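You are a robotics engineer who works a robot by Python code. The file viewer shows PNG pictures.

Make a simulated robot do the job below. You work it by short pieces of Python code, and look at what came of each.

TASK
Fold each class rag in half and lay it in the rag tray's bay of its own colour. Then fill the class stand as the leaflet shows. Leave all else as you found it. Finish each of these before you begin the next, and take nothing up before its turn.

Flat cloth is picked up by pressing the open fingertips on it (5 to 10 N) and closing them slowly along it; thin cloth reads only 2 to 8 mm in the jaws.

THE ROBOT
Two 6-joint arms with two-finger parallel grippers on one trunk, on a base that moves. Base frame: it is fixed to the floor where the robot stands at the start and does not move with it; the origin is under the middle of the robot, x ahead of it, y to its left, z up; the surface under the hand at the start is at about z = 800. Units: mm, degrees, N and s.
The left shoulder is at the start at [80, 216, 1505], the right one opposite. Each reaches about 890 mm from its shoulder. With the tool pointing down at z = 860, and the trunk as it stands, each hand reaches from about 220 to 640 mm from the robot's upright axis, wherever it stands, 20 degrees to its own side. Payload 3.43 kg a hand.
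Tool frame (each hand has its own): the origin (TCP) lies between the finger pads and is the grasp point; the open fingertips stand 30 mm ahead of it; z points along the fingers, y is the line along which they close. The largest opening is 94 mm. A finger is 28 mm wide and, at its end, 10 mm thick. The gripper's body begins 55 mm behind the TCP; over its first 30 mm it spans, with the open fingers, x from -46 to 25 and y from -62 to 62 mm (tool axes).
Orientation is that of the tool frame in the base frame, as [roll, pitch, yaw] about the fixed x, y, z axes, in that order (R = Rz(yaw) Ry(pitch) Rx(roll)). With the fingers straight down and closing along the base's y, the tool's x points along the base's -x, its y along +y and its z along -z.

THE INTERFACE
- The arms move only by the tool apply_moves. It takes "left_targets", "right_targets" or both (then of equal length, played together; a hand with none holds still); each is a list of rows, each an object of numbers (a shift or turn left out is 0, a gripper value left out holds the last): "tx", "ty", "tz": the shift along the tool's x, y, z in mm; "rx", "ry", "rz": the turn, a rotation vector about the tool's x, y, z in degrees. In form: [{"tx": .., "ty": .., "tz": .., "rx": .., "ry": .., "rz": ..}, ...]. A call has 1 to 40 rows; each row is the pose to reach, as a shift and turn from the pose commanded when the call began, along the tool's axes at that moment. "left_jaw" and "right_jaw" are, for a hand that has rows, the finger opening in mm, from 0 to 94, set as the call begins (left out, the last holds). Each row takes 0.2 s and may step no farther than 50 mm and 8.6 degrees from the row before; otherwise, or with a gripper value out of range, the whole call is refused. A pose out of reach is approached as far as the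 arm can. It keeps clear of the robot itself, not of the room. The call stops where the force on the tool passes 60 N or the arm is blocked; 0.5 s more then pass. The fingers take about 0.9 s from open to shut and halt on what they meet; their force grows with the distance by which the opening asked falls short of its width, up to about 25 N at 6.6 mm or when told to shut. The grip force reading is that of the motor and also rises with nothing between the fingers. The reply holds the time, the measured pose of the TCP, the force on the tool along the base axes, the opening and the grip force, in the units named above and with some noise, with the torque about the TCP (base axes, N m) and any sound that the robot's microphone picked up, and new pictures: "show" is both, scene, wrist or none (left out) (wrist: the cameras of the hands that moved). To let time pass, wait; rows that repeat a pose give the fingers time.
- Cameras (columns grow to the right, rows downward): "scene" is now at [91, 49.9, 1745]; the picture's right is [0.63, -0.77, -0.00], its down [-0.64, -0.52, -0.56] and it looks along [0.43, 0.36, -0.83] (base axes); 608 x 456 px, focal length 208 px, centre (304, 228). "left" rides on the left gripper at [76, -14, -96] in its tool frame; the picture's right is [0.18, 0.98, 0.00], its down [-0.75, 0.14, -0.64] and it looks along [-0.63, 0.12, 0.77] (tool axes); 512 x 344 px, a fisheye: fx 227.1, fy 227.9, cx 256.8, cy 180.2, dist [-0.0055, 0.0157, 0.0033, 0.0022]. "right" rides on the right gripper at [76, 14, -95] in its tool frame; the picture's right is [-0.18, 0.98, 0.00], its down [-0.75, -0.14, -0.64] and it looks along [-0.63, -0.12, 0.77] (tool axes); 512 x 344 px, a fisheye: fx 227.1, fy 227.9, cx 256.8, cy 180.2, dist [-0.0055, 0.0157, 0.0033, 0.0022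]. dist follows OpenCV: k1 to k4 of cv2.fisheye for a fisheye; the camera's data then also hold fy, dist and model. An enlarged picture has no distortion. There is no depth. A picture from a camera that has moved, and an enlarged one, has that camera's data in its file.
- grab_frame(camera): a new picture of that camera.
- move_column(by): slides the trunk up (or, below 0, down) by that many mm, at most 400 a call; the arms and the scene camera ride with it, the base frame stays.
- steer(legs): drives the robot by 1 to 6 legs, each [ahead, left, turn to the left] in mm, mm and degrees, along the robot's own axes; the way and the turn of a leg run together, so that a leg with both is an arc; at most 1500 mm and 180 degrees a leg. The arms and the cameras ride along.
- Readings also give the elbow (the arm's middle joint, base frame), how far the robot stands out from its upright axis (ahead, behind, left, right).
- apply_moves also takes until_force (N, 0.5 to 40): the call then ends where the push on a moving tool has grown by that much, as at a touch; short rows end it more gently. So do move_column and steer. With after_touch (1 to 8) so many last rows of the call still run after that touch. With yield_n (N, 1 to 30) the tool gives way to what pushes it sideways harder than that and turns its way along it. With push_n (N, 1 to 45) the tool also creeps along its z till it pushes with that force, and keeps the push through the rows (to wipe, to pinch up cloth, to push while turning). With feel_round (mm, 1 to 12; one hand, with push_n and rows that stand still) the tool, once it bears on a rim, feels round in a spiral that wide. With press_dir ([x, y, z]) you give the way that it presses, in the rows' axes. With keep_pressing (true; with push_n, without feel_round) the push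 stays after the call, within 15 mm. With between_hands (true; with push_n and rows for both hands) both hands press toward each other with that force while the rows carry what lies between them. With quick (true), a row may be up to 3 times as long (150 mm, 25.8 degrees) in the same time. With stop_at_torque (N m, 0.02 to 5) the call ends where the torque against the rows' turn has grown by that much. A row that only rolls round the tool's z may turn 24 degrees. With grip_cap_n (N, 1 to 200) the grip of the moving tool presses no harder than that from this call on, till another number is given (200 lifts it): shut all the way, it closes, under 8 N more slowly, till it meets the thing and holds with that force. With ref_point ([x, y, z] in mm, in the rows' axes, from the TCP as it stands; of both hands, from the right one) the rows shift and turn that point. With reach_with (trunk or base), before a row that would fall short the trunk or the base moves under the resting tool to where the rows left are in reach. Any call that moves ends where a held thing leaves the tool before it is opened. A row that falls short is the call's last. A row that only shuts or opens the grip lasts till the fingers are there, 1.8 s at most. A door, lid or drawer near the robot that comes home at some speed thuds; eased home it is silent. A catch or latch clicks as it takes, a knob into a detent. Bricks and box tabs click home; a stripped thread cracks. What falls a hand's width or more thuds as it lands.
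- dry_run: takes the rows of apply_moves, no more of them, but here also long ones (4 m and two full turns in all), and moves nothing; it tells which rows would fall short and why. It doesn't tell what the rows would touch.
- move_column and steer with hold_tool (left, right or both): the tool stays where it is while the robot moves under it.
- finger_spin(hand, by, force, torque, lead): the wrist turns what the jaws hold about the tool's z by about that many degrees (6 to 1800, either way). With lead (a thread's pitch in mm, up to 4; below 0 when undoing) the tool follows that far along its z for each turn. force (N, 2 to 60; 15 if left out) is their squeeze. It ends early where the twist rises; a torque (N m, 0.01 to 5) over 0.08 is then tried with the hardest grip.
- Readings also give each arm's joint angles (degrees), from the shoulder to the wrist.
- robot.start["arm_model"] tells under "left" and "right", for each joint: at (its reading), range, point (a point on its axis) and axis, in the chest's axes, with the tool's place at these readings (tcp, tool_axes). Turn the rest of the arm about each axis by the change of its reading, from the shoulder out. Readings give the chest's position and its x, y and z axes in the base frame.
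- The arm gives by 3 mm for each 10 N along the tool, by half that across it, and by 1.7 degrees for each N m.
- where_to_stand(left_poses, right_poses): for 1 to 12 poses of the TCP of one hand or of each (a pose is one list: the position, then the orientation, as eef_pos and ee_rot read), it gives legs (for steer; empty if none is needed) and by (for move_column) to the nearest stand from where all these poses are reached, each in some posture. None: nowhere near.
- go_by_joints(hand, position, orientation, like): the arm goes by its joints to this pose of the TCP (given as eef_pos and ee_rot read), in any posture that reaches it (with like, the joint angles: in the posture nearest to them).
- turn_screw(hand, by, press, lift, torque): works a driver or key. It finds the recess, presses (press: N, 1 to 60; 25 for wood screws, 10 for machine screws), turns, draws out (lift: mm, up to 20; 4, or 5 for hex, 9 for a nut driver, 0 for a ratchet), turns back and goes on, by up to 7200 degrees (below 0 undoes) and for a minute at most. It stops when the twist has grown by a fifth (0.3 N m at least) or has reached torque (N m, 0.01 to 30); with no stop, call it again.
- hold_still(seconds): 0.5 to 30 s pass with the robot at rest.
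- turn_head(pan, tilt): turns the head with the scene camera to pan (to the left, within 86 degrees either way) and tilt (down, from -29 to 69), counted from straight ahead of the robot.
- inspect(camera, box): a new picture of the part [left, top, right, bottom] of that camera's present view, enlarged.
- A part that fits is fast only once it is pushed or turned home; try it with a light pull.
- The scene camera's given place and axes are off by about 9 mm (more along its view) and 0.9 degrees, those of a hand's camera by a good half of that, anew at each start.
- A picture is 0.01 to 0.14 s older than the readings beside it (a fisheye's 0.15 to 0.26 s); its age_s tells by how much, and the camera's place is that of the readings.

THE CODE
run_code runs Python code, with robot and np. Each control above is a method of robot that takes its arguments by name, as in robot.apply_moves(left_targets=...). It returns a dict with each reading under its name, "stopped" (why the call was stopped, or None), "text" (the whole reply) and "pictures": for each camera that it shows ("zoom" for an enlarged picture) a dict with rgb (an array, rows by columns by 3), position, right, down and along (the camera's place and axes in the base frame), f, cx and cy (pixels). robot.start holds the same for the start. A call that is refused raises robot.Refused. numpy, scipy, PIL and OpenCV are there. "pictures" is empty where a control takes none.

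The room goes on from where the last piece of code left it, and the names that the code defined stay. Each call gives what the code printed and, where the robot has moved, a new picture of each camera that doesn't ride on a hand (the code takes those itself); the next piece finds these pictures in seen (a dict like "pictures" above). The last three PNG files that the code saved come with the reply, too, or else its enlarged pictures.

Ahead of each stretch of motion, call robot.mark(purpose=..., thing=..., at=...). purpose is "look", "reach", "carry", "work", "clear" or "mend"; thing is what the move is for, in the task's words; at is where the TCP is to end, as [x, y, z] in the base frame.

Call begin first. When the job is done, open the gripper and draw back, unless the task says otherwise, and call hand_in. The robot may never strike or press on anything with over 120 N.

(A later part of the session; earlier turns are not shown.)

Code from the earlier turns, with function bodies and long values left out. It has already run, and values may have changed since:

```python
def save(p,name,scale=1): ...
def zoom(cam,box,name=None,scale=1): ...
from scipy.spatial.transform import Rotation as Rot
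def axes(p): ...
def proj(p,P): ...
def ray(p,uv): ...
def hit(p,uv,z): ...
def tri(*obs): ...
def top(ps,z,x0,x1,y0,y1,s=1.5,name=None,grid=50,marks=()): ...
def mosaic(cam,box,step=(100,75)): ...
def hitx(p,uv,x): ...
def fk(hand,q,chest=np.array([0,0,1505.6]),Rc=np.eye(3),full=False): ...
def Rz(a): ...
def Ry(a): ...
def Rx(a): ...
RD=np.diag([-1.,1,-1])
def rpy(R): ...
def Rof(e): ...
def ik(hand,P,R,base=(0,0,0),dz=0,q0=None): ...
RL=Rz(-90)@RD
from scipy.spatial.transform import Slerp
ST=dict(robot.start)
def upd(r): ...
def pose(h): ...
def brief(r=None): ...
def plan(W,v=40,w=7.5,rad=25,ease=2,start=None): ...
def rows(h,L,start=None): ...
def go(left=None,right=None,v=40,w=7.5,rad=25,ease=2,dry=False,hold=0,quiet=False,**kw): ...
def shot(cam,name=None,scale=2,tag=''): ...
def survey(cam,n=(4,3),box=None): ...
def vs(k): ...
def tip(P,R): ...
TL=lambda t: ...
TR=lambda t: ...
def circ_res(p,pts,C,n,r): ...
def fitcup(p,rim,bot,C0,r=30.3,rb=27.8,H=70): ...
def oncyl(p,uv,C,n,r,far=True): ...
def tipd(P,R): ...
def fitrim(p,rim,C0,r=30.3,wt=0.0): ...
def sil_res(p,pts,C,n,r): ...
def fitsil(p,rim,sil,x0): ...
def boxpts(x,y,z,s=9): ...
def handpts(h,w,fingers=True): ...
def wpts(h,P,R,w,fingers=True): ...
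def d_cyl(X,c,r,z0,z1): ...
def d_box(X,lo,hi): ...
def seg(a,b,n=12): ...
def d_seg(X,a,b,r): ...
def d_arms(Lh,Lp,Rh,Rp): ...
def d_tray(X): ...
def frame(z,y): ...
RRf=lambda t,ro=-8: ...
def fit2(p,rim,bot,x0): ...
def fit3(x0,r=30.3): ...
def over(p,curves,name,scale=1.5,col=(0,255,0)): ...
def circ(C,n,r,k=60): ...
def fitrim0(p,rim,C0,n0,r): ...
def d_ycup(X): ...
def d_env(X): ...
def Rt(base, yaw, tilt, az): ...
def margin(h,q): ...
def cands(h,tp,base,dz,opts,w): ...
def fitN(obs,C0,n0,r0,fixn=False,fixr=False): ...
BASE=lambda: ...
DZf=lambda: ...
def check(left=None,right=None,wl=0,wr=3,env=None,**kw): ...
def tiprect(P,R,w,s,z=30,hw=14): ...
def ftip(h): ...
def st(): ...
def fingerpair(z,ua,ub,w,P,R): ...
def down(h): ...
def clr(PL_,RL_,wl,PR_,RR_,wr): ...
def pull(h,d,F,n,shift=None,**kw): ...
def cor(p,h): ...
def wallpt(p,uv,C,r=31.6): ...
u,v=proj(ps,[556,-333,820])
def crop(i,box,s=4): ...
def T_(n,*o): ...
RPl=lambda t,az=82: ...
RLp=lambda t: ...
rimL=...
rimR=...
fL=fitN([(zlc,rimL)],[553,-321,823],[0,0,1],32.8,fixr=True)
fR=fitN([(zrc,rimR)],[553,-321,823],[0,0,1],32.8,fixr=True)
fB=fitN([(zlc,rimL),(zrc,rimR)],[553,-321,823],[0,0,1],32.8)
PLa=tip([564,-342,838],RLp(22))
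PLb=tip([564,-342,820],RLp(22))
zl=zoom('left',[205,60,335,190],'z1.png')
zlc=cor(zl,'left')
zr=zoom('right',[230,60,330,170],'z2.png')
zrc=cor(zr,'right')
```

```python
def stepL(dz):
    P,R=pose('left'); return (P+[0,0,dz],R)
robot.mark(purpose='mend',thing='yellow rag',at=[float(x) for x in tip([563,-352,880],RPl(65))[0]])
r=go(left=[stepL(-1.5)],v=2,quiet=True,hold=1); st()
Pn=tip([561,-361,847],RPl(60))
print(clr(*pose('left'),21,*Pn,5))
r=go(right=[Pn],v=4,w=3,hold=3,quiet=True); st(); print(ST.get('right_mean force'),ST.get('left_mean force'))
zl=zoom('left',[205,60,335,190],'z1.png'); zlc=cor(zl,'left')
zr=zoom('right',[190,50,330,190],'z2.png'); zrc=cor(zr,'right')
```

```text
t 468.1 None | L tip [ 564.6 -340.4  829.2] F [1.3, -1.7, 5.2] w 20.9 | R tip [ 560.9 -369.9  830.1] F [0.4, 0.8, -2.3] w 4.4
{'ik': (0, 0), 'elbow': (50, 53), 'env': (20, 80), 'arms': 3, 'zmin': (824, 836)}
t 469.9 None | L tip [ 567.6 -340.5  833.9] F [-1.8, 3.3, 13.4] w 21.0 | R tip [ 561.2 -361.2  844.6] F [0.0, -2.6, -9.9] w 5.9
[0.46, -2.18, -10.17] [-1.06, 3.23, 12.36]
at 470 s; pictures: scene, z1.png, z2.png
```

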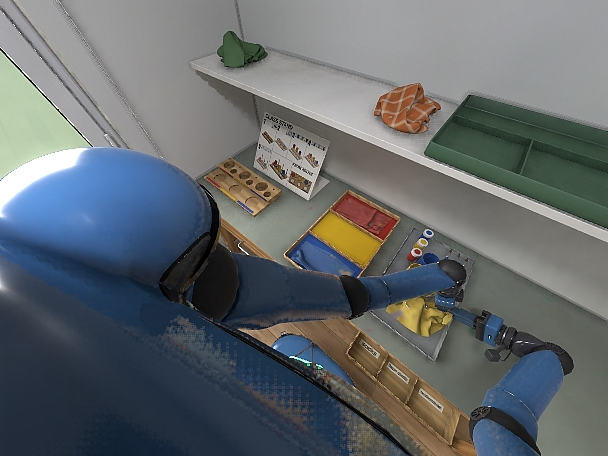

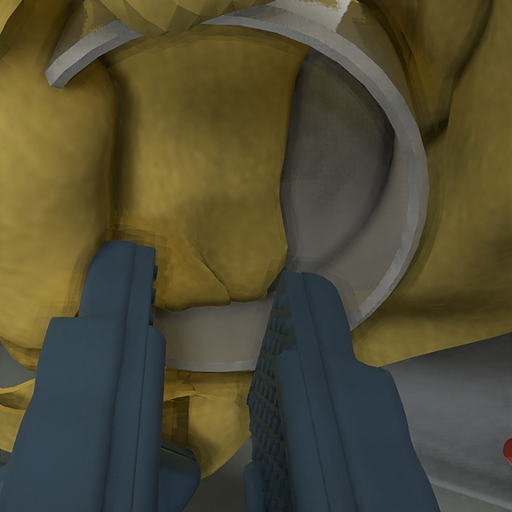

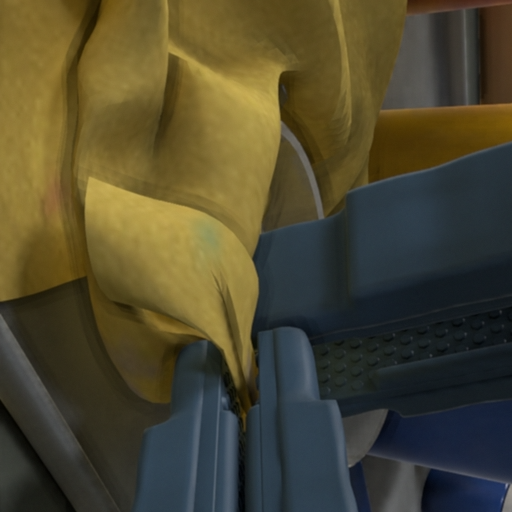

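```python
def lift2(dR,dL,tilt=None,n=3,hold=3):
    PR,RRm=pose('right'); PL,RLm=pose('left'); T=ftip('right')
    Rn=RRm if tilt is None else Rot.from_rotvec(np.array([np.sin(np.radians(82)),-np.cos(np.radians(82)),0])*np.radians(tilt)).as_matrix()@RRm
    sl=Slerp([0,1],Rot.from_matrix([RRm,Rn]))
    LR=[tip(T+np.array(dR)*(i+1)/n,sl((i+1)/n).as_matrix()) for i in range(n)]; LL=[(PL+np.array(dL)*(i+1)/n,RLm) for i in range(n)]
    r=upd(robot.apply_moves(right_targets=rows('right',LR+[LR[-1]]*hold),left_targets=rows('left',LL+[LL[-1]]*hold))); st()
    print('   mean R',ST.get('right_mean force'),'L',ST.get('left_mean force'),'rotR',ST['right_ee_rot'],'TqR',ST['right_ft_torque'],'TqL',ST['left_ft_torque'])
    return r
r=lift2([0,-1,9],[-1,0,-3],tilt=4)
zl=zoom('left',[205,60,335,190],'z1.png'); zlc=cor(zl,'left')
zr=zoom('right',[190,50,330,190],'z2.png'); zrc=cor(zr,'right')
zs=zoom('scene',[int(u-15),int(v-15),int(u+30),int(v+20)],'z3.png')
```

```text
t 471.3 None | L tip [ 567.4 -341.7  837. ] F [-4.1, 2.3, 23.9] w 21.1 | R tip [ 561.5 -361.7  851.3] F [1.6, -2.3, -18.8] w 7.2
   mean R [1.84, -1.54, -18.15] L [-2.27, 3.36, 23.18] rotR [117.3, -0.4, 171.8] TqR [-0.56, 0.36, -0.07] TqL [-0.23, -0.05, -0.01]
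at 471 s; pictures: scene, z1.png, z2.png, z3.png
```

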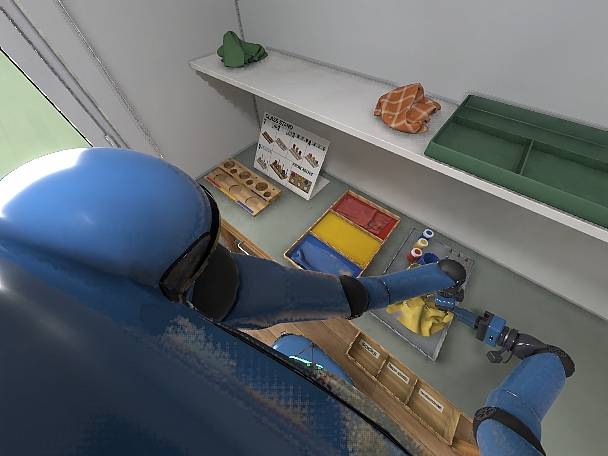

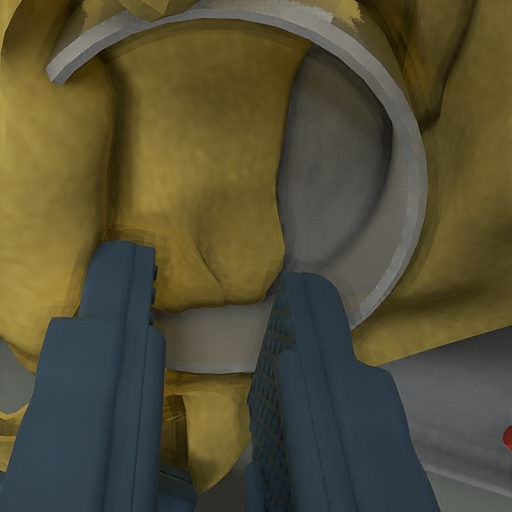

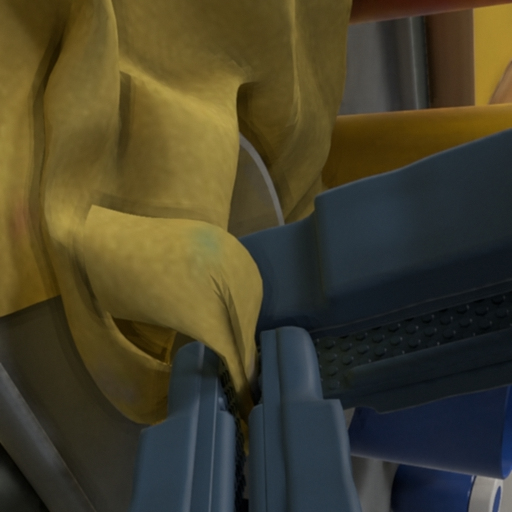

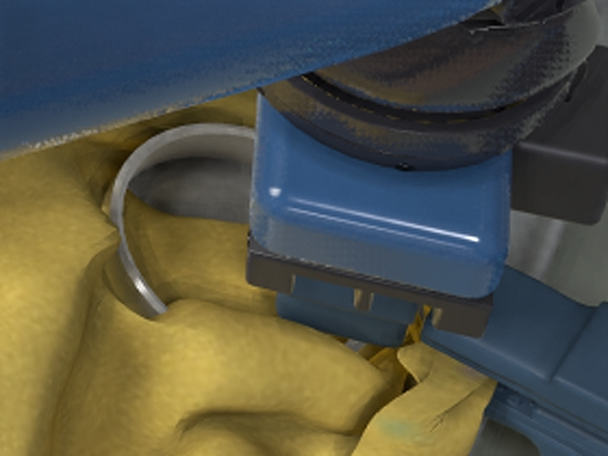

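```python
print(ST['right_grip_force'])
Fp=18
for k in range(3):
    r=lift2([0,0.5,7],[-1,0,-4.5],tilt=1.5)
    F=np.linalg.norm(ST['right_mean force']); print('   grip',ST['right_grip_force'])
    if r['stopped'] or F<Fp+1 or F>36 or ST['right_gripper_width']<1 or ST['right_gripper_width']>12 or np.linalg.norm(ST['left_mean force'])>48: break
    Fp=F
zl=zoom('left',[205,60,335,190],'z1.png'); zlc=cor(zl,'left')
zr=zoom('right',[190,50,330,190],'z2.png'); zrc=cor(zr,'right')
zs=zoom('scene',[int(u-15),int(v-15),int(u+30),int(v+20)],'z3.png')
```

```text
24.3
t 472.6 None | L tip [ 566.2 -343.   832.2] F [-1.3, -0.2, 21.7] w 21.1 | R tip [ 561.6 -360.6  860. ] F [0.0, 0.8, -15.4] w 6.2
   mean R [0.63, -0.16, -15.2] L [-0.14, -0.49, 21.63] rotR [115.5, -0.2, 171.9] TqR [-0.45, 0.27, -0.05] TqL [-0.21, -0.24, -0.05]
   grip 25.1
at 473 s; pictures: scene, z1.png, z2.png, z3.png
```

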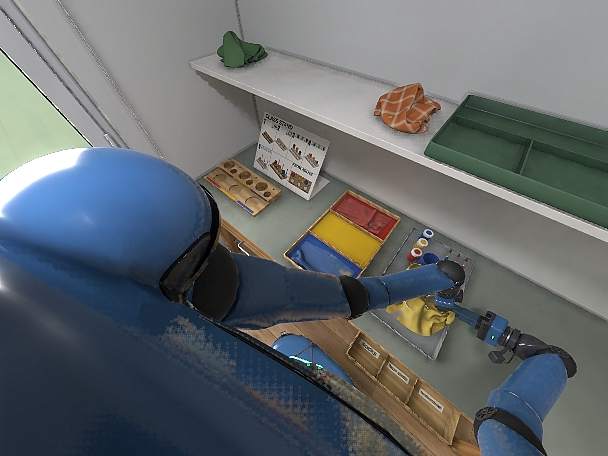

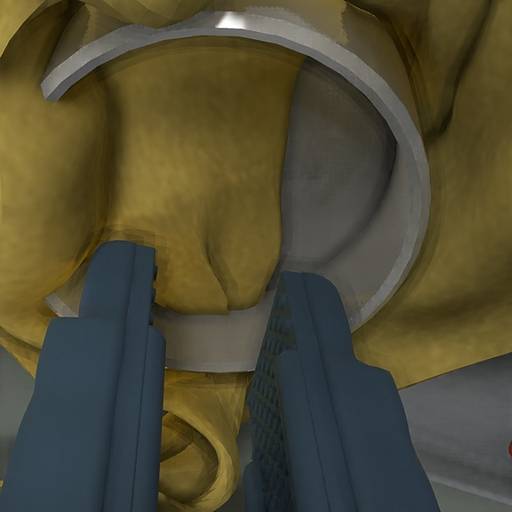

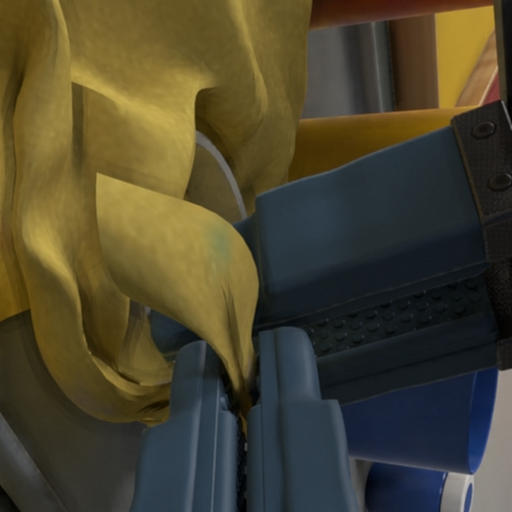

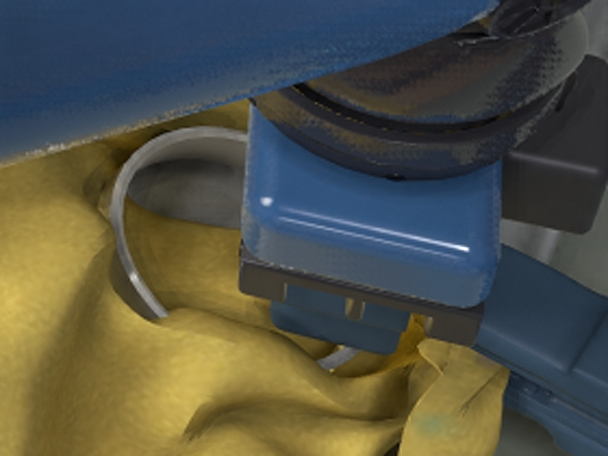

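```python
Fp=15
for k in range(3):
    r=lift2([0.5,0.7,7],[-0.5,0,-2.5],tilt=1.0)
    F=np.linalg.norm(ST['right_mean force'])
    if r['stopped'] or F<Fp-2 or F>36 or ST['right_gripper_width']<1 or ST['right_gripper_width']>12 or np.linalg.norm(ST['left_mean force'])>46: break
    Fp=F
zl=zoom('left',[205,60,335,190],'z1.png'); zlc=cor(zl,'left')
zr=zoom('right',[170,50,330,210],'z2.png'); zrc=cor(zr,'right')
zs=zoom('scene',[int(u-15),int(v-15),int(u+30),int(v+20)],'z3.png')
```

```text
t 473.9 None | L tip [ 565.6 -343.2  831.6] F [-1.0, 1.1, 24.5] w 21.1 | R tip [ 561.9 -360.3  866.5] F [2.2, 0.8, -18.9] w 6.2
   mean R [2.86, 0.31, -17.93] L [-1.45, 0.91, 25.16] rotR [114.8, -0.2, 171.8] TqR [-0.56, 0.2, -0.07] TqL [-0.19, -0.31, -0.08]
t 475.2 None | L tip [ 565.1 -342.4  832.8] F [-3.4, 0.5, 32.2] w 21.1 | R tip [ 563.9 -361.4  873.2] F [4.1, 0.3, -25.1] w 6.5
   mean R [3.96, 0.67, -25.45] L [-3.84, 0.01, 32.81] rotR [113.9, -0.4, 171.9] TqR [-0.78, 0.23, -0.1] TqL [-0.37, -0.22, -0.07]
t 476.5 None | L tip [ 565.7 -344.1  832.4] F [-6.6, 1.0, 37.7] w 21.1 | R tip [ 562.3 -360.9  880.3] F [6.3, -0.3, -29.3] w 6.4
   mean R [5.97, -0.53, -28.82] L [-6.32, 1.36, 37.19] rotR [113.2, 0.1, 171.4] TqR [-0.91, 0.1, -0.19] TqL [-0.39, -0.22, -0.12]
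at 477 s; pictures: scene, z1.png, z2.png, z3.png
```

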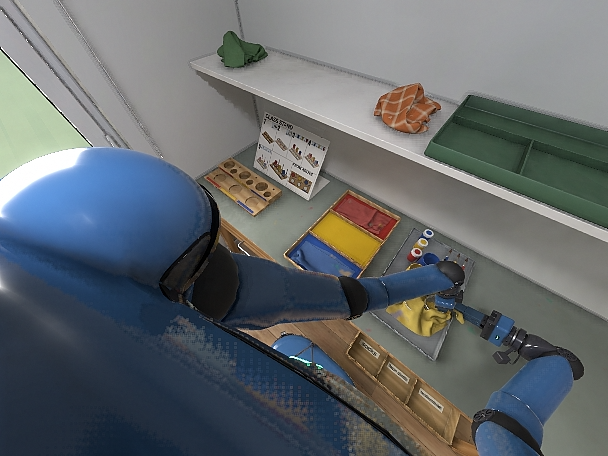

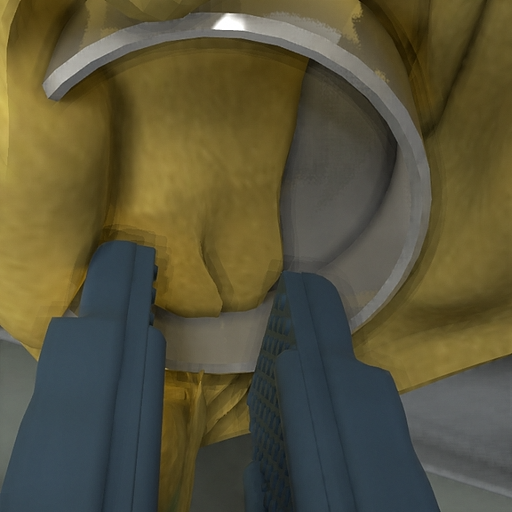

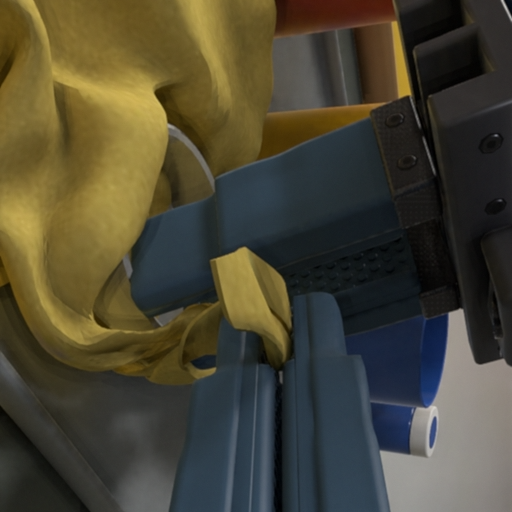

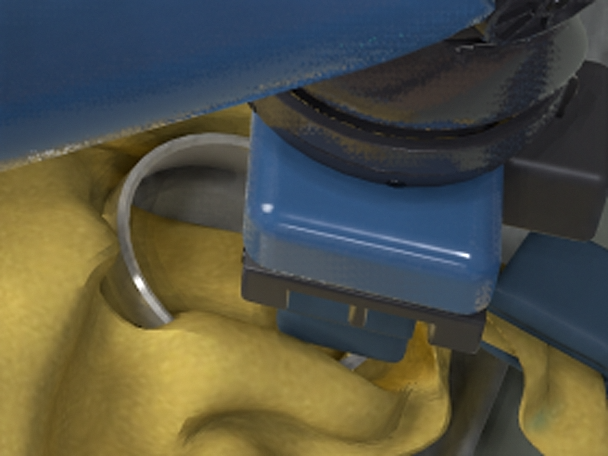

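```python
for pt in ([563,-361,890],[563,-361,900],[566,-364,905],[566,-368,912]):
    print(pt,clr(*pose('left'),21,*tip(pt,pose('right')[1]),6))
Fp=29
for k in range(3):
    r=lift2([1,0,7],[-0.5,0,-2.5],tilt=1.0)
    F=np.linalg.norm(ST['right_mean force'])
    if r['stopped'] or F<Fp-2 or F>41 or ST['right_gripper_width']<1 or ST['right_gripper_width']>12 or np.linalg.norm(ST['left_mean force'])>50: break
    Fp=F
zl=zoom('left',[205,60,335,190],'z1.png'); zlc=cor(zl,'left')
zr=zoom('right',[170,50,330,210],'z2.png'); zrc=cor(zr,'right')
zs=zoom('scene',[int(u-15),int(v-15),int(u+30),int(v+20)],'z3.png')
```

```text
[563, -361, 890] {'ik': (0, 0), 'elbow': (50, 57), 'env': (20, 93), 'arms': 16, 'zmin': (826, 866)}
[563, -361, 900] {'ik': (0, 0), 'elbow': (50, 60), 'env': (20, 99), 'arms': 14, 'zmin': (826, 876)}
[566, -364, 905] {'ik': (0, 0), 'elbow': (50, 60), 'env': (20, 101), 'arms': 15, 'zmin': (826, 881)}
[566, -368, 912] {'ik': (0, 0), 'elbow': (50, 61), 'env': (20, 107), 'arms': 13, 'zmin': (826, 888)}
t 477.8 None | L tip [ 565.3 -344.5  829. ] F [-5.0, -0.2, 35.3] w 21.1 | R tip [ 564.8 -361.   888.6] F [4.8, 0.0, -28.2] w 6.4
   mean R [4.79, -0.72, -28.03] L [-4.23, 0.95, 35.44] rotR [112.2, 0.2, 171.6] TqR [-0.92, -0.07, -0.16] TqL [-0.44, -0.19, -0.1]
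t 479.1 None | L tip [ 564.2 -344.6  827.2] F [-5.4, 1.5, 35.7] w 21.0 | R tip [ 565.7 -361.7  897.4] F [6.4, -0.1, -26.2] w 5.2
   mean R [5.7, -0.43, -26.07] L [-5.75, 1.91, 36.06] rotR [111.2, 0.4, 171.5] TqR [-0.9, -0.09, -0.21] TqL [-0.35, -0.26, -0.08]
t 480.4 None | L tip [ 564.4 -343.4  825. ] F [-3.3, 1.1, 36.5] w 20.6 | R tip [ 566.1 -361.8  907. ] F [3.2, 0.8, -21.5] w 4.8
   mean R [3.44, 0.61, -19.83] L [-3.76, 1.46, 36.33] rotR [109.8, 0.2, 171.8] TqR [-0.65, -0.08, -0.1] TqL [-0.33, -0.32, -0.02]
at 480 s; pictures: scene, z1.png, z2.png, z3.png
```

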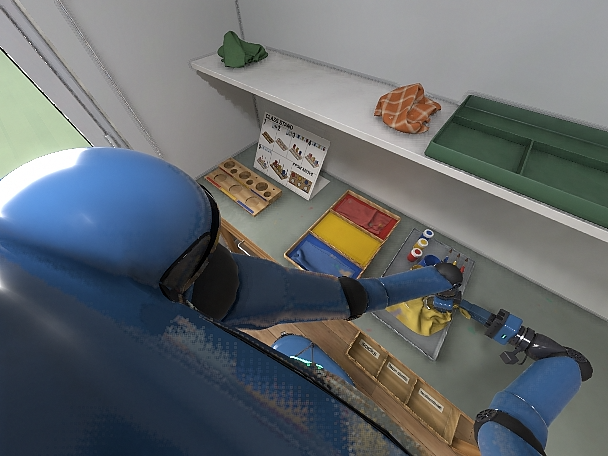

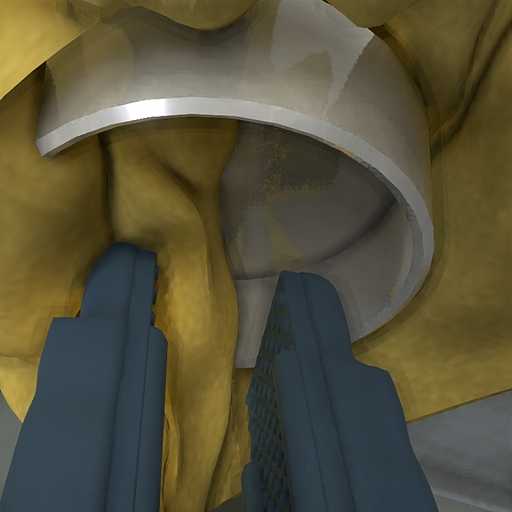

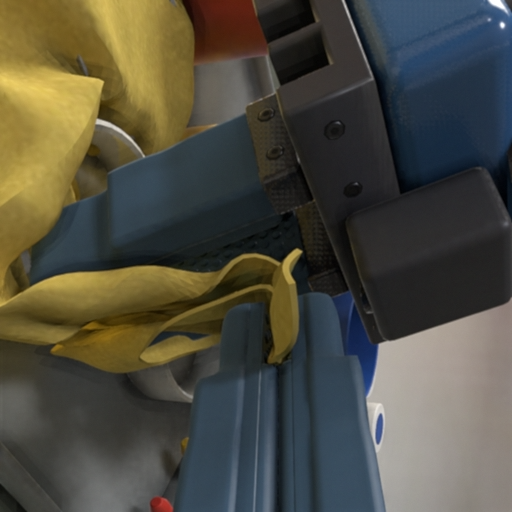

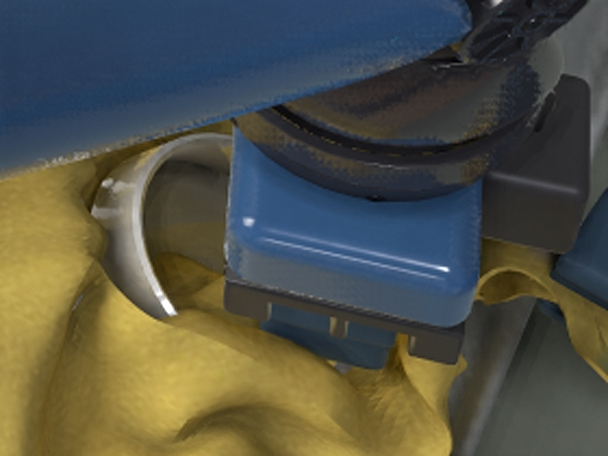

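```python
r=lift2([14,-2,-20],[1,0,8],tilt=0,n=4,hold=3)
zl=zoom('left',[195,40,345,190],'z1.png'); zlc=cor(zl,'left')
zr=zoom('right',[150,50,330,230],'z2.png'); zrc=cor(zr,'right')
zs=zoom('scene',[int(u-25),int(v-25),int(u+35),int(v+20)],'z3.png')
```

```text
t 482.0 None | L tip [ 564.5 -342.9  824.9] F [1.7, 0.8, 21.1] w 20.2 | R tip [ 578.4 -363.1  890.9] F [-0.9, 0.1, -1.6] w 3.4
   mean R [0.0, -0.28, -2.24] L [1.31, 0.73, 22.06] rotR [108.7, -0.1, 172.0] TqR [-0.04, 0.0, -0.03] TqL [-0.23, -0.19, 0.02]
at 482 s; pictures: scene, z1.png, z2.png, z3.png
```

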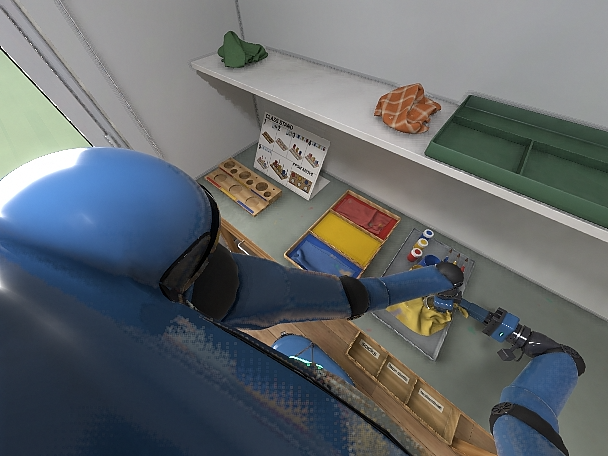

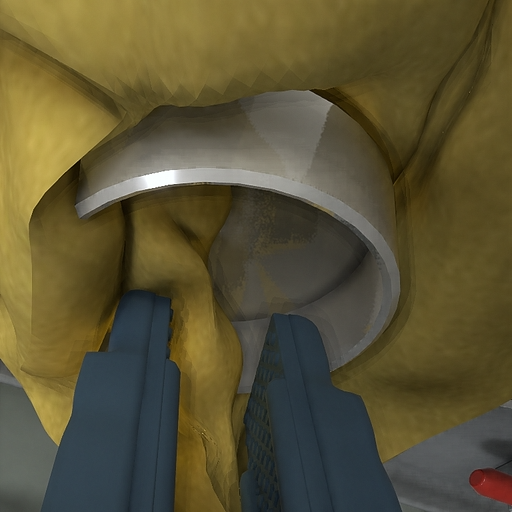

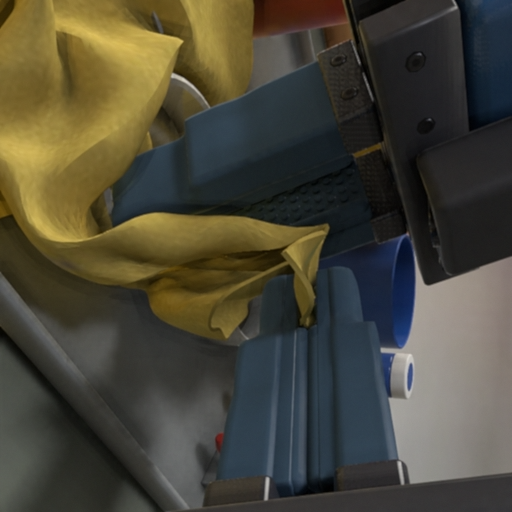

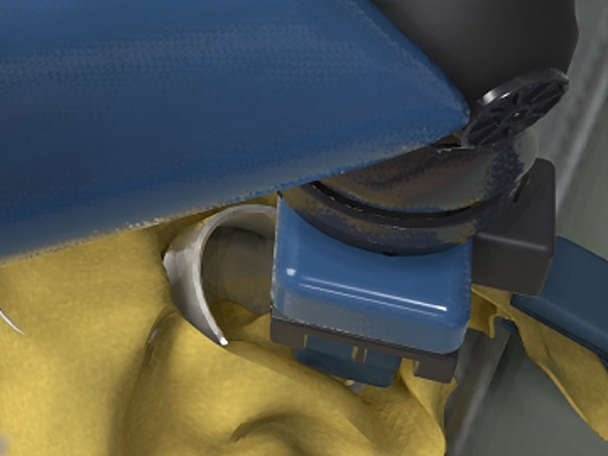

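```python
W1=[tip([618,-364,872],RPl(66,72)),tip([652,-348,852],RPl(62,60)),tip([680,-336,846],RPl(60,52))]
for p in W1: print(clr(*pose('left'),21,*p,5))
check([pose('left')]*3,W1,21,5,v=10,rad=15);
go(right=W1,v=10,rad=15,dry=True);
rimL=np.array([[80,212],[120,187],[170,178],[240,178],[300,192],[350,218],[385,258],[392,295],[378,335],[345,365]],float)
print(fitN([(zlc,rimL)],[557,-330,835],[0,-.3,1],32.8,fixr=True))
```

```text
{'ik': (0, 0), 'elbow': (49, 46), 'env': (15, 49), 'arms': 28, 'zmin': (819, 850)}
{'ik': (0, 0), 'elbow': (49, 52), 'env': (15, 17), 'arms': 21, 'zmin': (819, 837)}
{'ik': (0, 0), 'elbow': (49, 53), 'env': (15, 9), 'arms': 2, 'zmin': (819, 835)}
rows 13 min envL,envR,arms,-ikL,-ikR [15.  9.  2. -0. -0.] at [ 0 12 12  0  1]
dry 13 rows: every row is in reach
(array([ 556.6, -325.3,  826. ]), array([  4., -11.,  99.]), np.float64(32.8), np.float64(0.39))
at 482 s; pictures: scene
```

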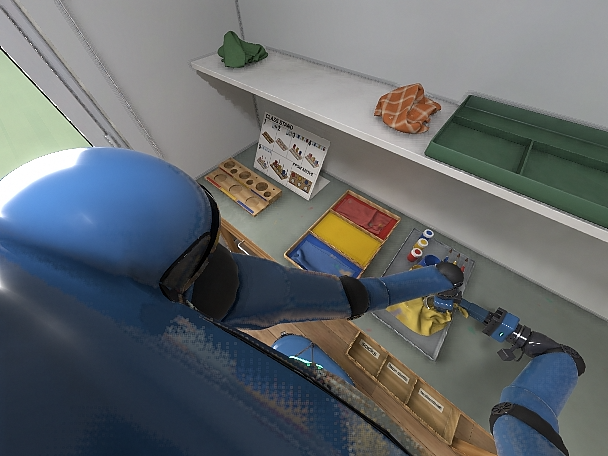

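```python
W1=[tip([618,-364,872],RPl(66,74)),tip([650,-354,855],RPl(61,66)),tip([674,-346,851],RPl(58,62))]
check([pose('left')]*3,W1,21,5,v=10,rad=15);
r=go(right=W1,v=10,rad=15,dry=True)
PL,RLm=pose('left')
r=go(left=[(PL+[0,0,4.5],RLm)],v=2,quiet=True,hold=2); st()
r=upd(robot.apply_moves(left_targets=[{}]*6,push_n=3,press_dir=[float(x) for x in pose('left')[1].T@np.array([0,0,-1.])],keep_pressing=True)); st()
zl=zoom('left',[195,40,345,190],'z1.png'); zlc=cor(zl,'left')
```

```text
rows 12 min envL,envR,arms,-ikL,-ikR [15. 14. 15. -0. -0.] at [ 0 11 11  0  0]
dry 12 rows: every row is in reach
t 483.3 None | L tip [ 562.6 -343.   825. ] F [1.6, -0.8, 12.8] w 19.9 | R tip [ 578.4 -362.7  889.8] F [-1.0, 0.2, -0.7] w 3.4
t 484.7 None | L tip [ 561.4 -341.1  827.4] F [0.2, 0.6, 3.2] w 20.1 | R tip [ 578.  -363.7  889.3] F [-0.3, -0.7, -1.2] w 3.4
at 485 s; pictures: scene, z1.png
```

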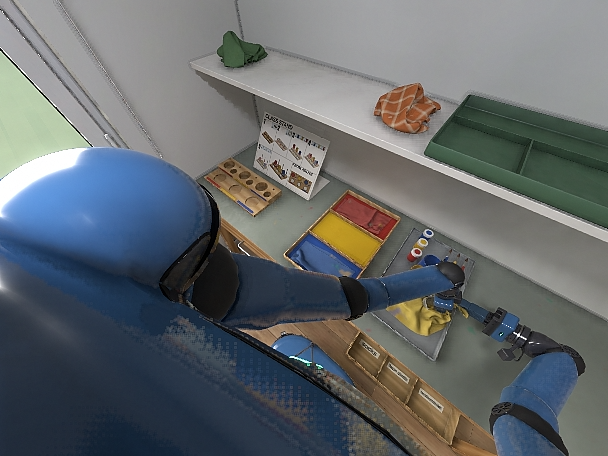

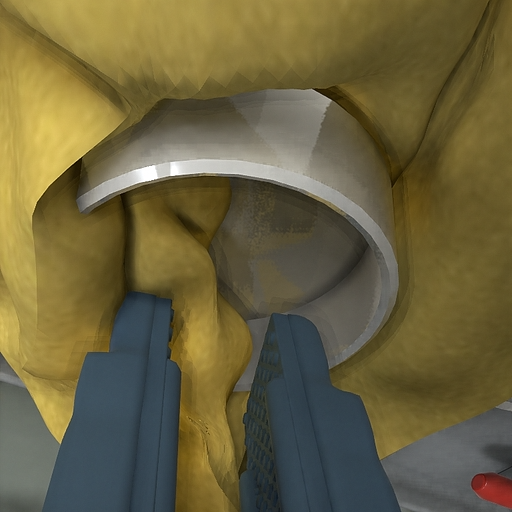

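```python
W1=[tip([606,-376,868],RPl(66,76)),tip([645,-360,853],RPl(61,67)),tip([672,-348,851],RPl(58,62))]
robot.mark(purpose='mend',thing='yellow rag',at=[float(x) for x in W1[-1][0]])
r=go(right=W1,v=8,rad=15,until_force=5,quiet=True); st()
zl=zoom('left',[195,40,375,220],'z1.png'); zlc=cor(zl,'left')
pr=shot('right','r.png',2)
zs=zoom('scene',[int(u-25),int(v-35),int(u+45),int(v+20)],'z3.png')
```

```text
t 487.9 stopped in row 10 (right hand): the force on the tool changed by as much as was asked; the commanded pose now lies on the row's line, as far along as the tool got | L tip [ 560.2 -340.8  826.4] F [0.9, 0.1, 0.7] w 20.7 | R tip [ 629.7 -365.3  852.7] F [1.0, 0.4, -0.9] w 3.0
at 488 s; pictures: scene, z1.png, r.png, z3.png
```

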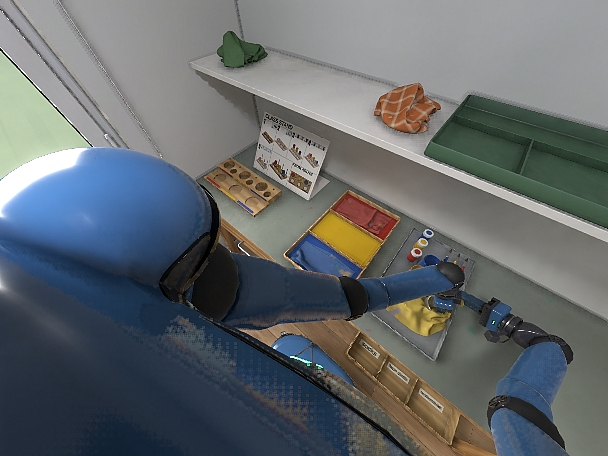

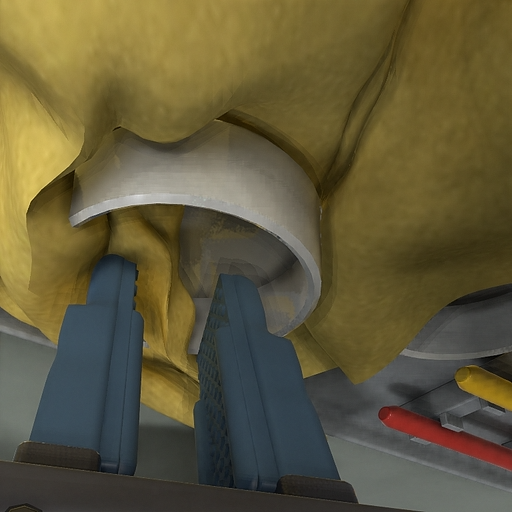

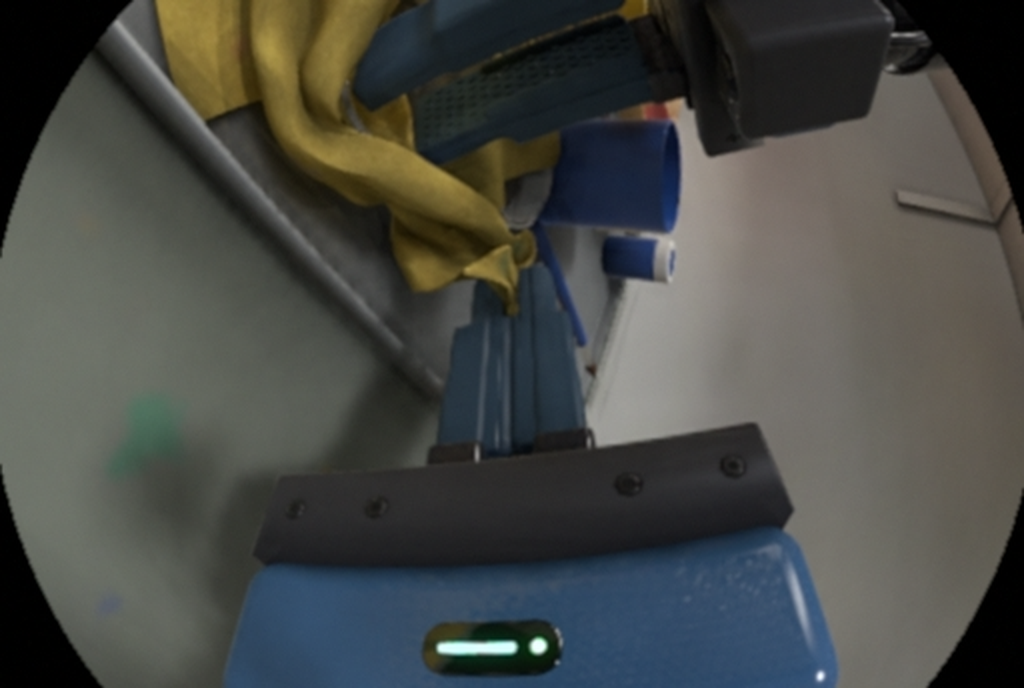

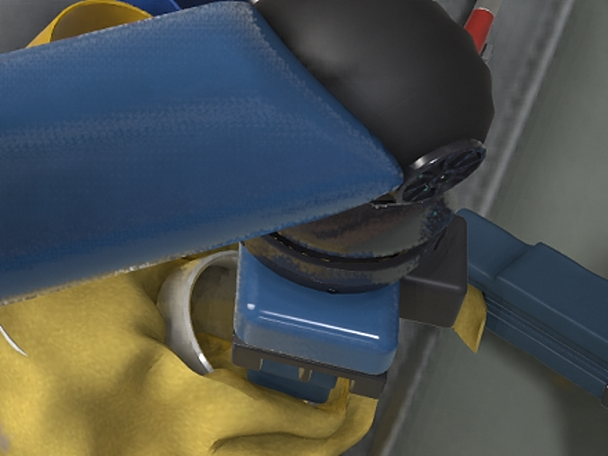

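```python
rimL=np.array([[73,222],[100,207],[150,197],[200,200],[250,215],[290,243],[312,275],[312,300],[295,322],[278,335]],float)
print(fitN([(zlc,rimL)],[557,-330,835],[0,-.3,1],32.8,fixr=True))
z1=zoom('left',[215,70,315,170],'z1.png')
z2=zoom('right',[150,10,270,130],'z2.png')
```

```text
(array([ 558.4, -330.3,  824.6]), array([ -0., -17.,  99.]), np.float64(32.8), np.float64(0.32))
at 488 s; pictures: z1.png, z2.png
```

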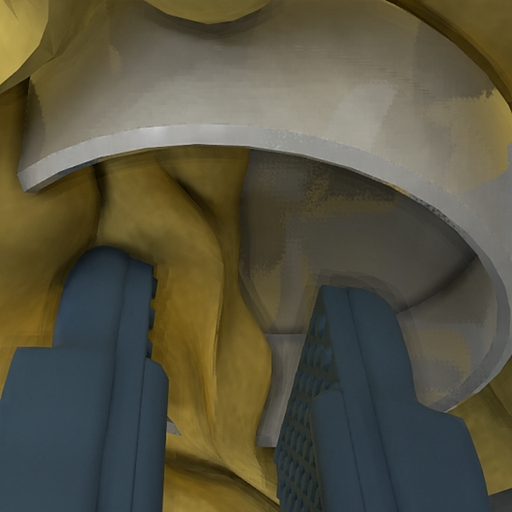

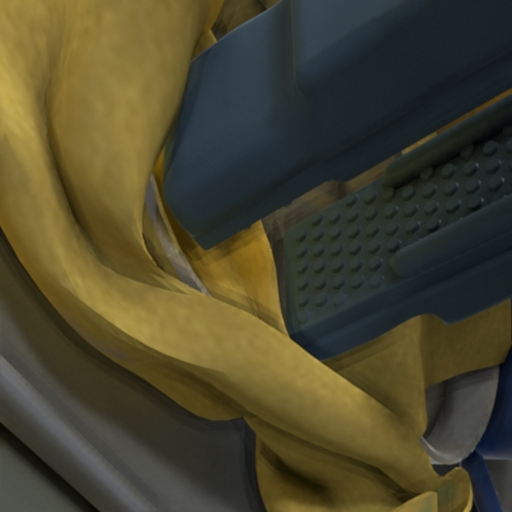

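```python
for uv in ((355,382),(400,350),(470,295),(310,335),(322,195)): print(uv,hit(zlc,np.array(uv,float),808).round())
RF=Rt(RD,0,12,-20)
PF=tip([608,-308,862],RF)
PL,RLm=pose('left'); up=(PL-30*RLm[:,2]+[0,0,4],RLm)
Rst=RPl(58,84)
PRa=tip([600,-385,856],RPl(59,76)); PRb=tip([556,-358,848],Rst)
check([up,PF],[PRa,PRb],40,5,v=15,rad=10);
print(clr(*tip([611,-312,806],RF),44,*tip([556,-354,835],Rst),4))
print(clr(*tip([652,-310,835],Rt(RD,0,20,-20)),4,*tip([556,-354,835],Rst),4))
go(left=[up,PF],right=[PRa,PRb],v=15,rad=10,dry=True);
```

```text
(355, 382) [ 648. -358.  808.]
(400, 350) [ 645. -335.  808.]
(470, 295) [ 640. -305.  808.]
(310, 335) [ 614. -344.  808.]
(322, 195) [ 580. -300.  808.]
rows 14 min envL,envR,arms,-ikL,-ikR [20. 39. 13. -0. -0.] at [ 0  0  7 10  2]
{'ik': (9, 0), 'elbow': (12, 52), 'env': (21, 81), 'arms': 17, 'zmin': (801, 825)}
{'ik': (2, 0), 'elbow': (12, 52), 'env': (7, 81), 'arms': 40, 'zmin': (829, 825)}
dry 14 rows: every row is in reach
at 488 s; pictures: scene
```

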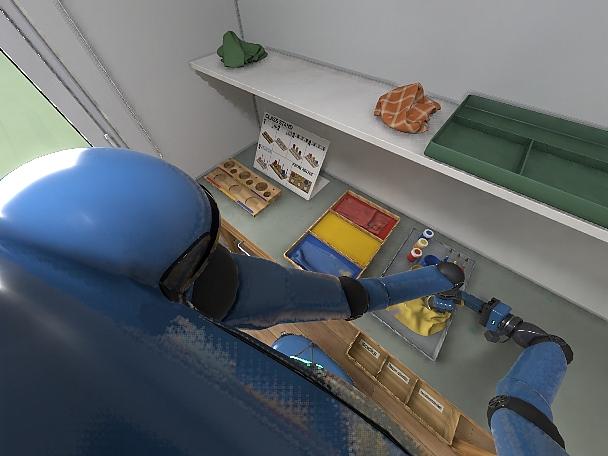

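```python
RF=Rt(RL,55,26,-35)
PF=tip([598,-300,864],RF)
print(clr(*tip([615,-318,808],RF),44,*tip([556,-354,835],Rst),4))
print(clr(*tip([655,-300,838],Rt(RL,55,32,-30)),4,*tip([556,-354,835],Rst),4))
o=check([up,PF],[PRa,PRb],40,5,v=15,rad=10)
robot.mark(purpose='mend',thing='yellow rag',at=[float(x) for x in PF[0]])
if o[:,:3].min()>5:
    r=go(left=[up,PF],right=[PRa,PRb],v=15,rad=10,left_jaw=22,quiet=True); st()
pl=shot('left','l.png',2); pr=shot('right','r.png',2)
zs=zoom('scene',[int(u-35),int(v-35),int(u+45),int(v+30)],'z3.png')
```

```text
{'ik': (0, 0), 'elbow': (43, 52), 'env': (6, 81), 'arms': 11, 'zmin': (802, 825)}
{'ik': (0, 0), 'elbow': (48, 52), 'env': (5, 81), 'arms': 55, 'zmin': (830, 825)}
rows 10 min envL,envR,arms,-ikL,-ikR [20. 39. 20. -0. -0.] at [0 0 6 1 9]
t 490.4 None | L tip [ 598.4 -301.2  862.5] F [0.2, -0.6, -0.4] w 21.9 | R tip [ 558.4 -357.1  849.4] F [0.8, -0.4, 1.2] w 3.0
at 491 s; pictures: scene, l.png, r.png, z3.png
```

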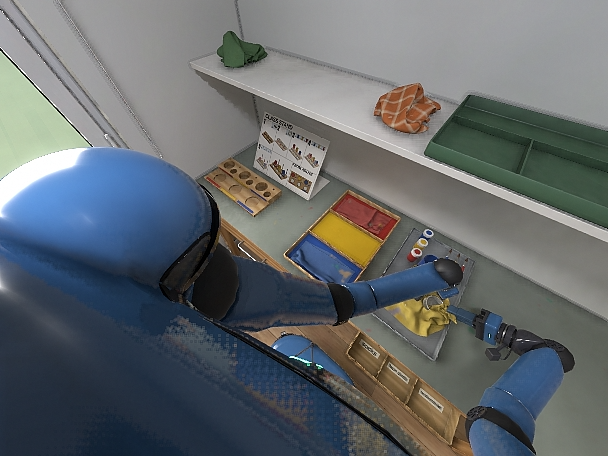

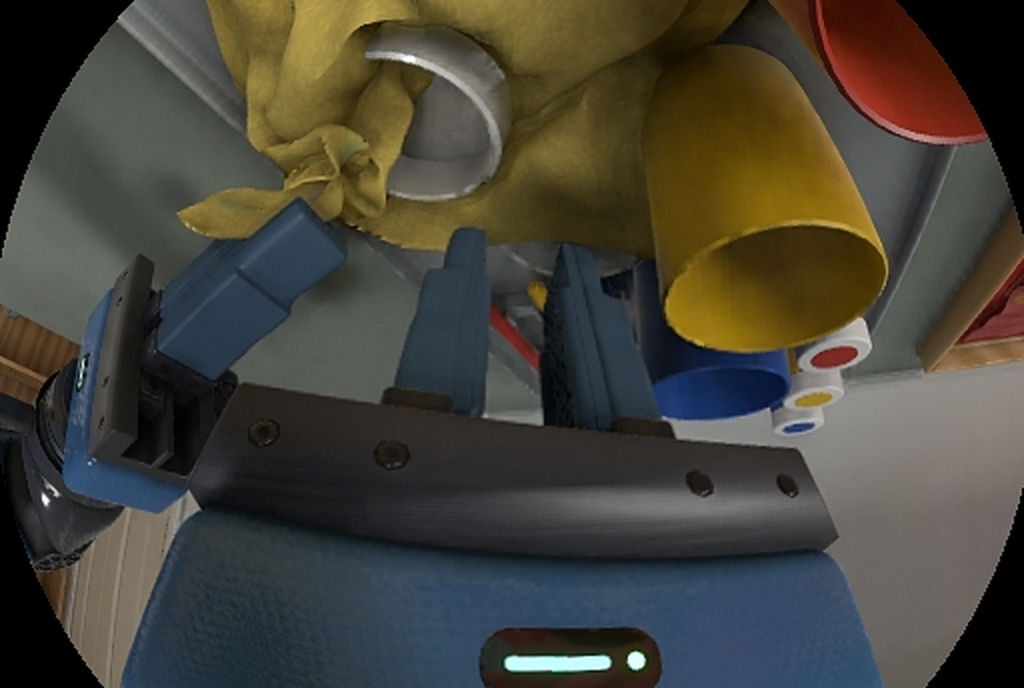

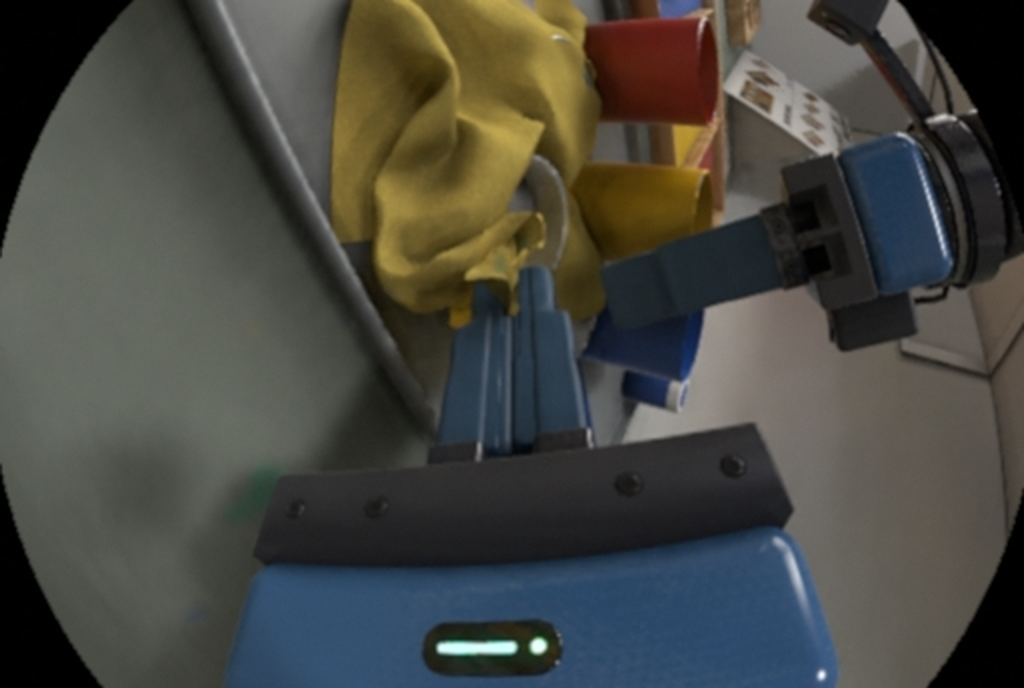

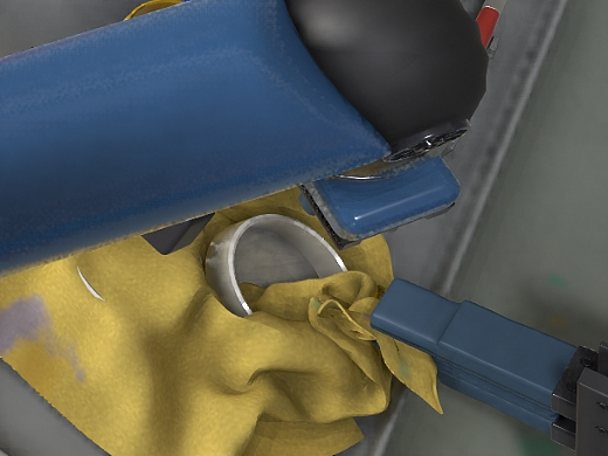

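```python
zl=zoom('left',[150,0,290,140],'z1.png'); zlc=cor(zl,'left')
zl2=zoom('left',[230,0,400,170],'z2.png'); zl2c=cor(zl2,'left')
zr=zoom('right',[220,50,330,170],'z3.png'); zrc=cor(zr,'right')
```

```text
at 491 s; pictures: z1.png, z2.png, z3.png
```

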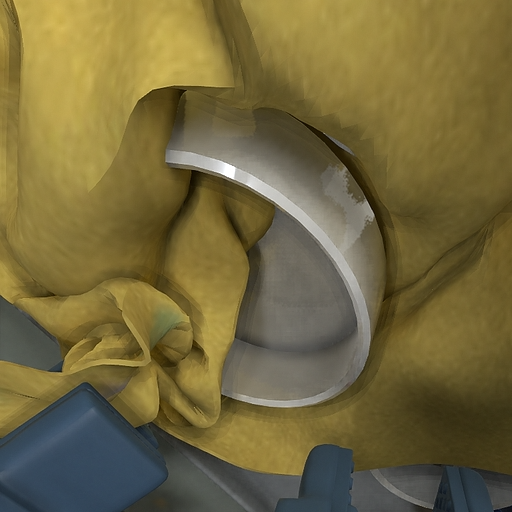

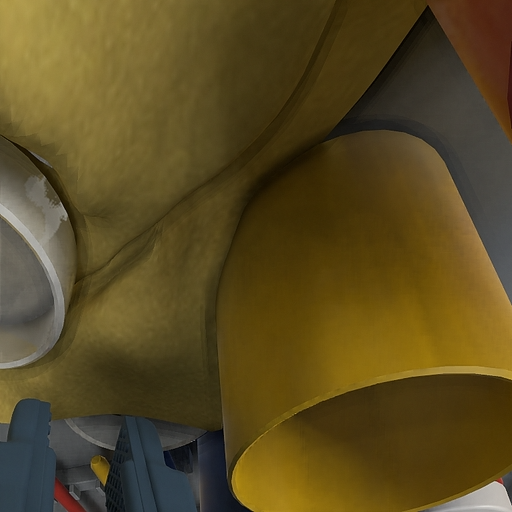

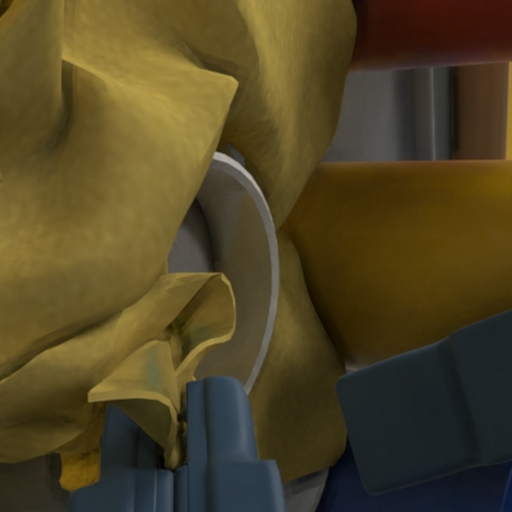

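```python
rimL=np.array([[168,157],[200,162],[235,174],[280,200],[320,238],[350,280],[364,325],[358,365],[335,392],[295,404],[255,401],[225,392]],float)
rimR=np.array([[215,156],[245,178],[268,215],[275,270],[270,330],[250,385]],float)
print(fitN([(zlc,rimL)],[557,-330,835],[0,-.3,1],32.8,fixr=True))
print(fitN([(zrc,rimR)],[557,-330,835],[0,-.3,1],32.8,fixr=True))
print(fitN([(zlc,rimL),(zrc,rimR)],[557,-330,835],[0,-.3,1],32.8))
for z_ in (810,820,830): print(z_,[hit(zlc,np.array(uv,float),z_)[:2].round() for uv in ((170,440),(280,472),(380,470),(510,470),(335,140))],[hit(zrc,np.array(uv,float),z_)[:2].round() for uv in ((285,478),(330,468),(345,450))])
print('D1',fitN([(zl2c,np.array([[68,420],[85,437],[115,447],[170,448],[195,440],[205,430]],float))],[590,-240,825],[0,0,1],32.8,fixr=True,fixn=True))
zsA=zoom('scene',[int(u-50),int(v-45),int(u+40),int(v+45)])
top(zsA,815,430,680,-440,-190,s=3,grid=20,name='t.png');
```

```text
(array([ 556.2, -326. ,  825.9]), array([  3., -16.,  99.]), np.float64(32.8), np.float64(0.17))
(array([ 490. , -468.5,  921.6]), array([46., 21., 86.]), np.float64(32.8), np.float64(0.0))
(array([ 553.8, -321.1,  831.4]), array([ -2., -16.,  99.]), np.float64(29.9), np.float64(0.54))
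810 [array([ 598., -393.]), array([ 627., -365.]), array([ 639., -328.]), array([ 655., -283.]), array([ 542., -291.])] [array([ 656., -268.]), array([ 680., -236.]), array([ 682., -222.])]
820 [array([ 590., -382.]), array([ 617., -356.]), array([ 628., -322.]), array([ 643., -280.]), array([ 539., -288.])] [array([ 641., -283.]), array([ 662., -253.]), array([ 664., -241.])]
830 [array([ 583., -371.]), array([ 607., -347.]), array([ 618., -316.]), array([ 631., -277.]), array([ 535., -284.])] [array([ 625., -298.]), array([ 644., -271.]), array([ 646., -259.])]
D1 (array([ 475.4, -218.8,  943.3]), array([  0.,   0., 100.]), np.float64(32.8), np.float64(0.0))
at 491 s; pictures: t.png
```

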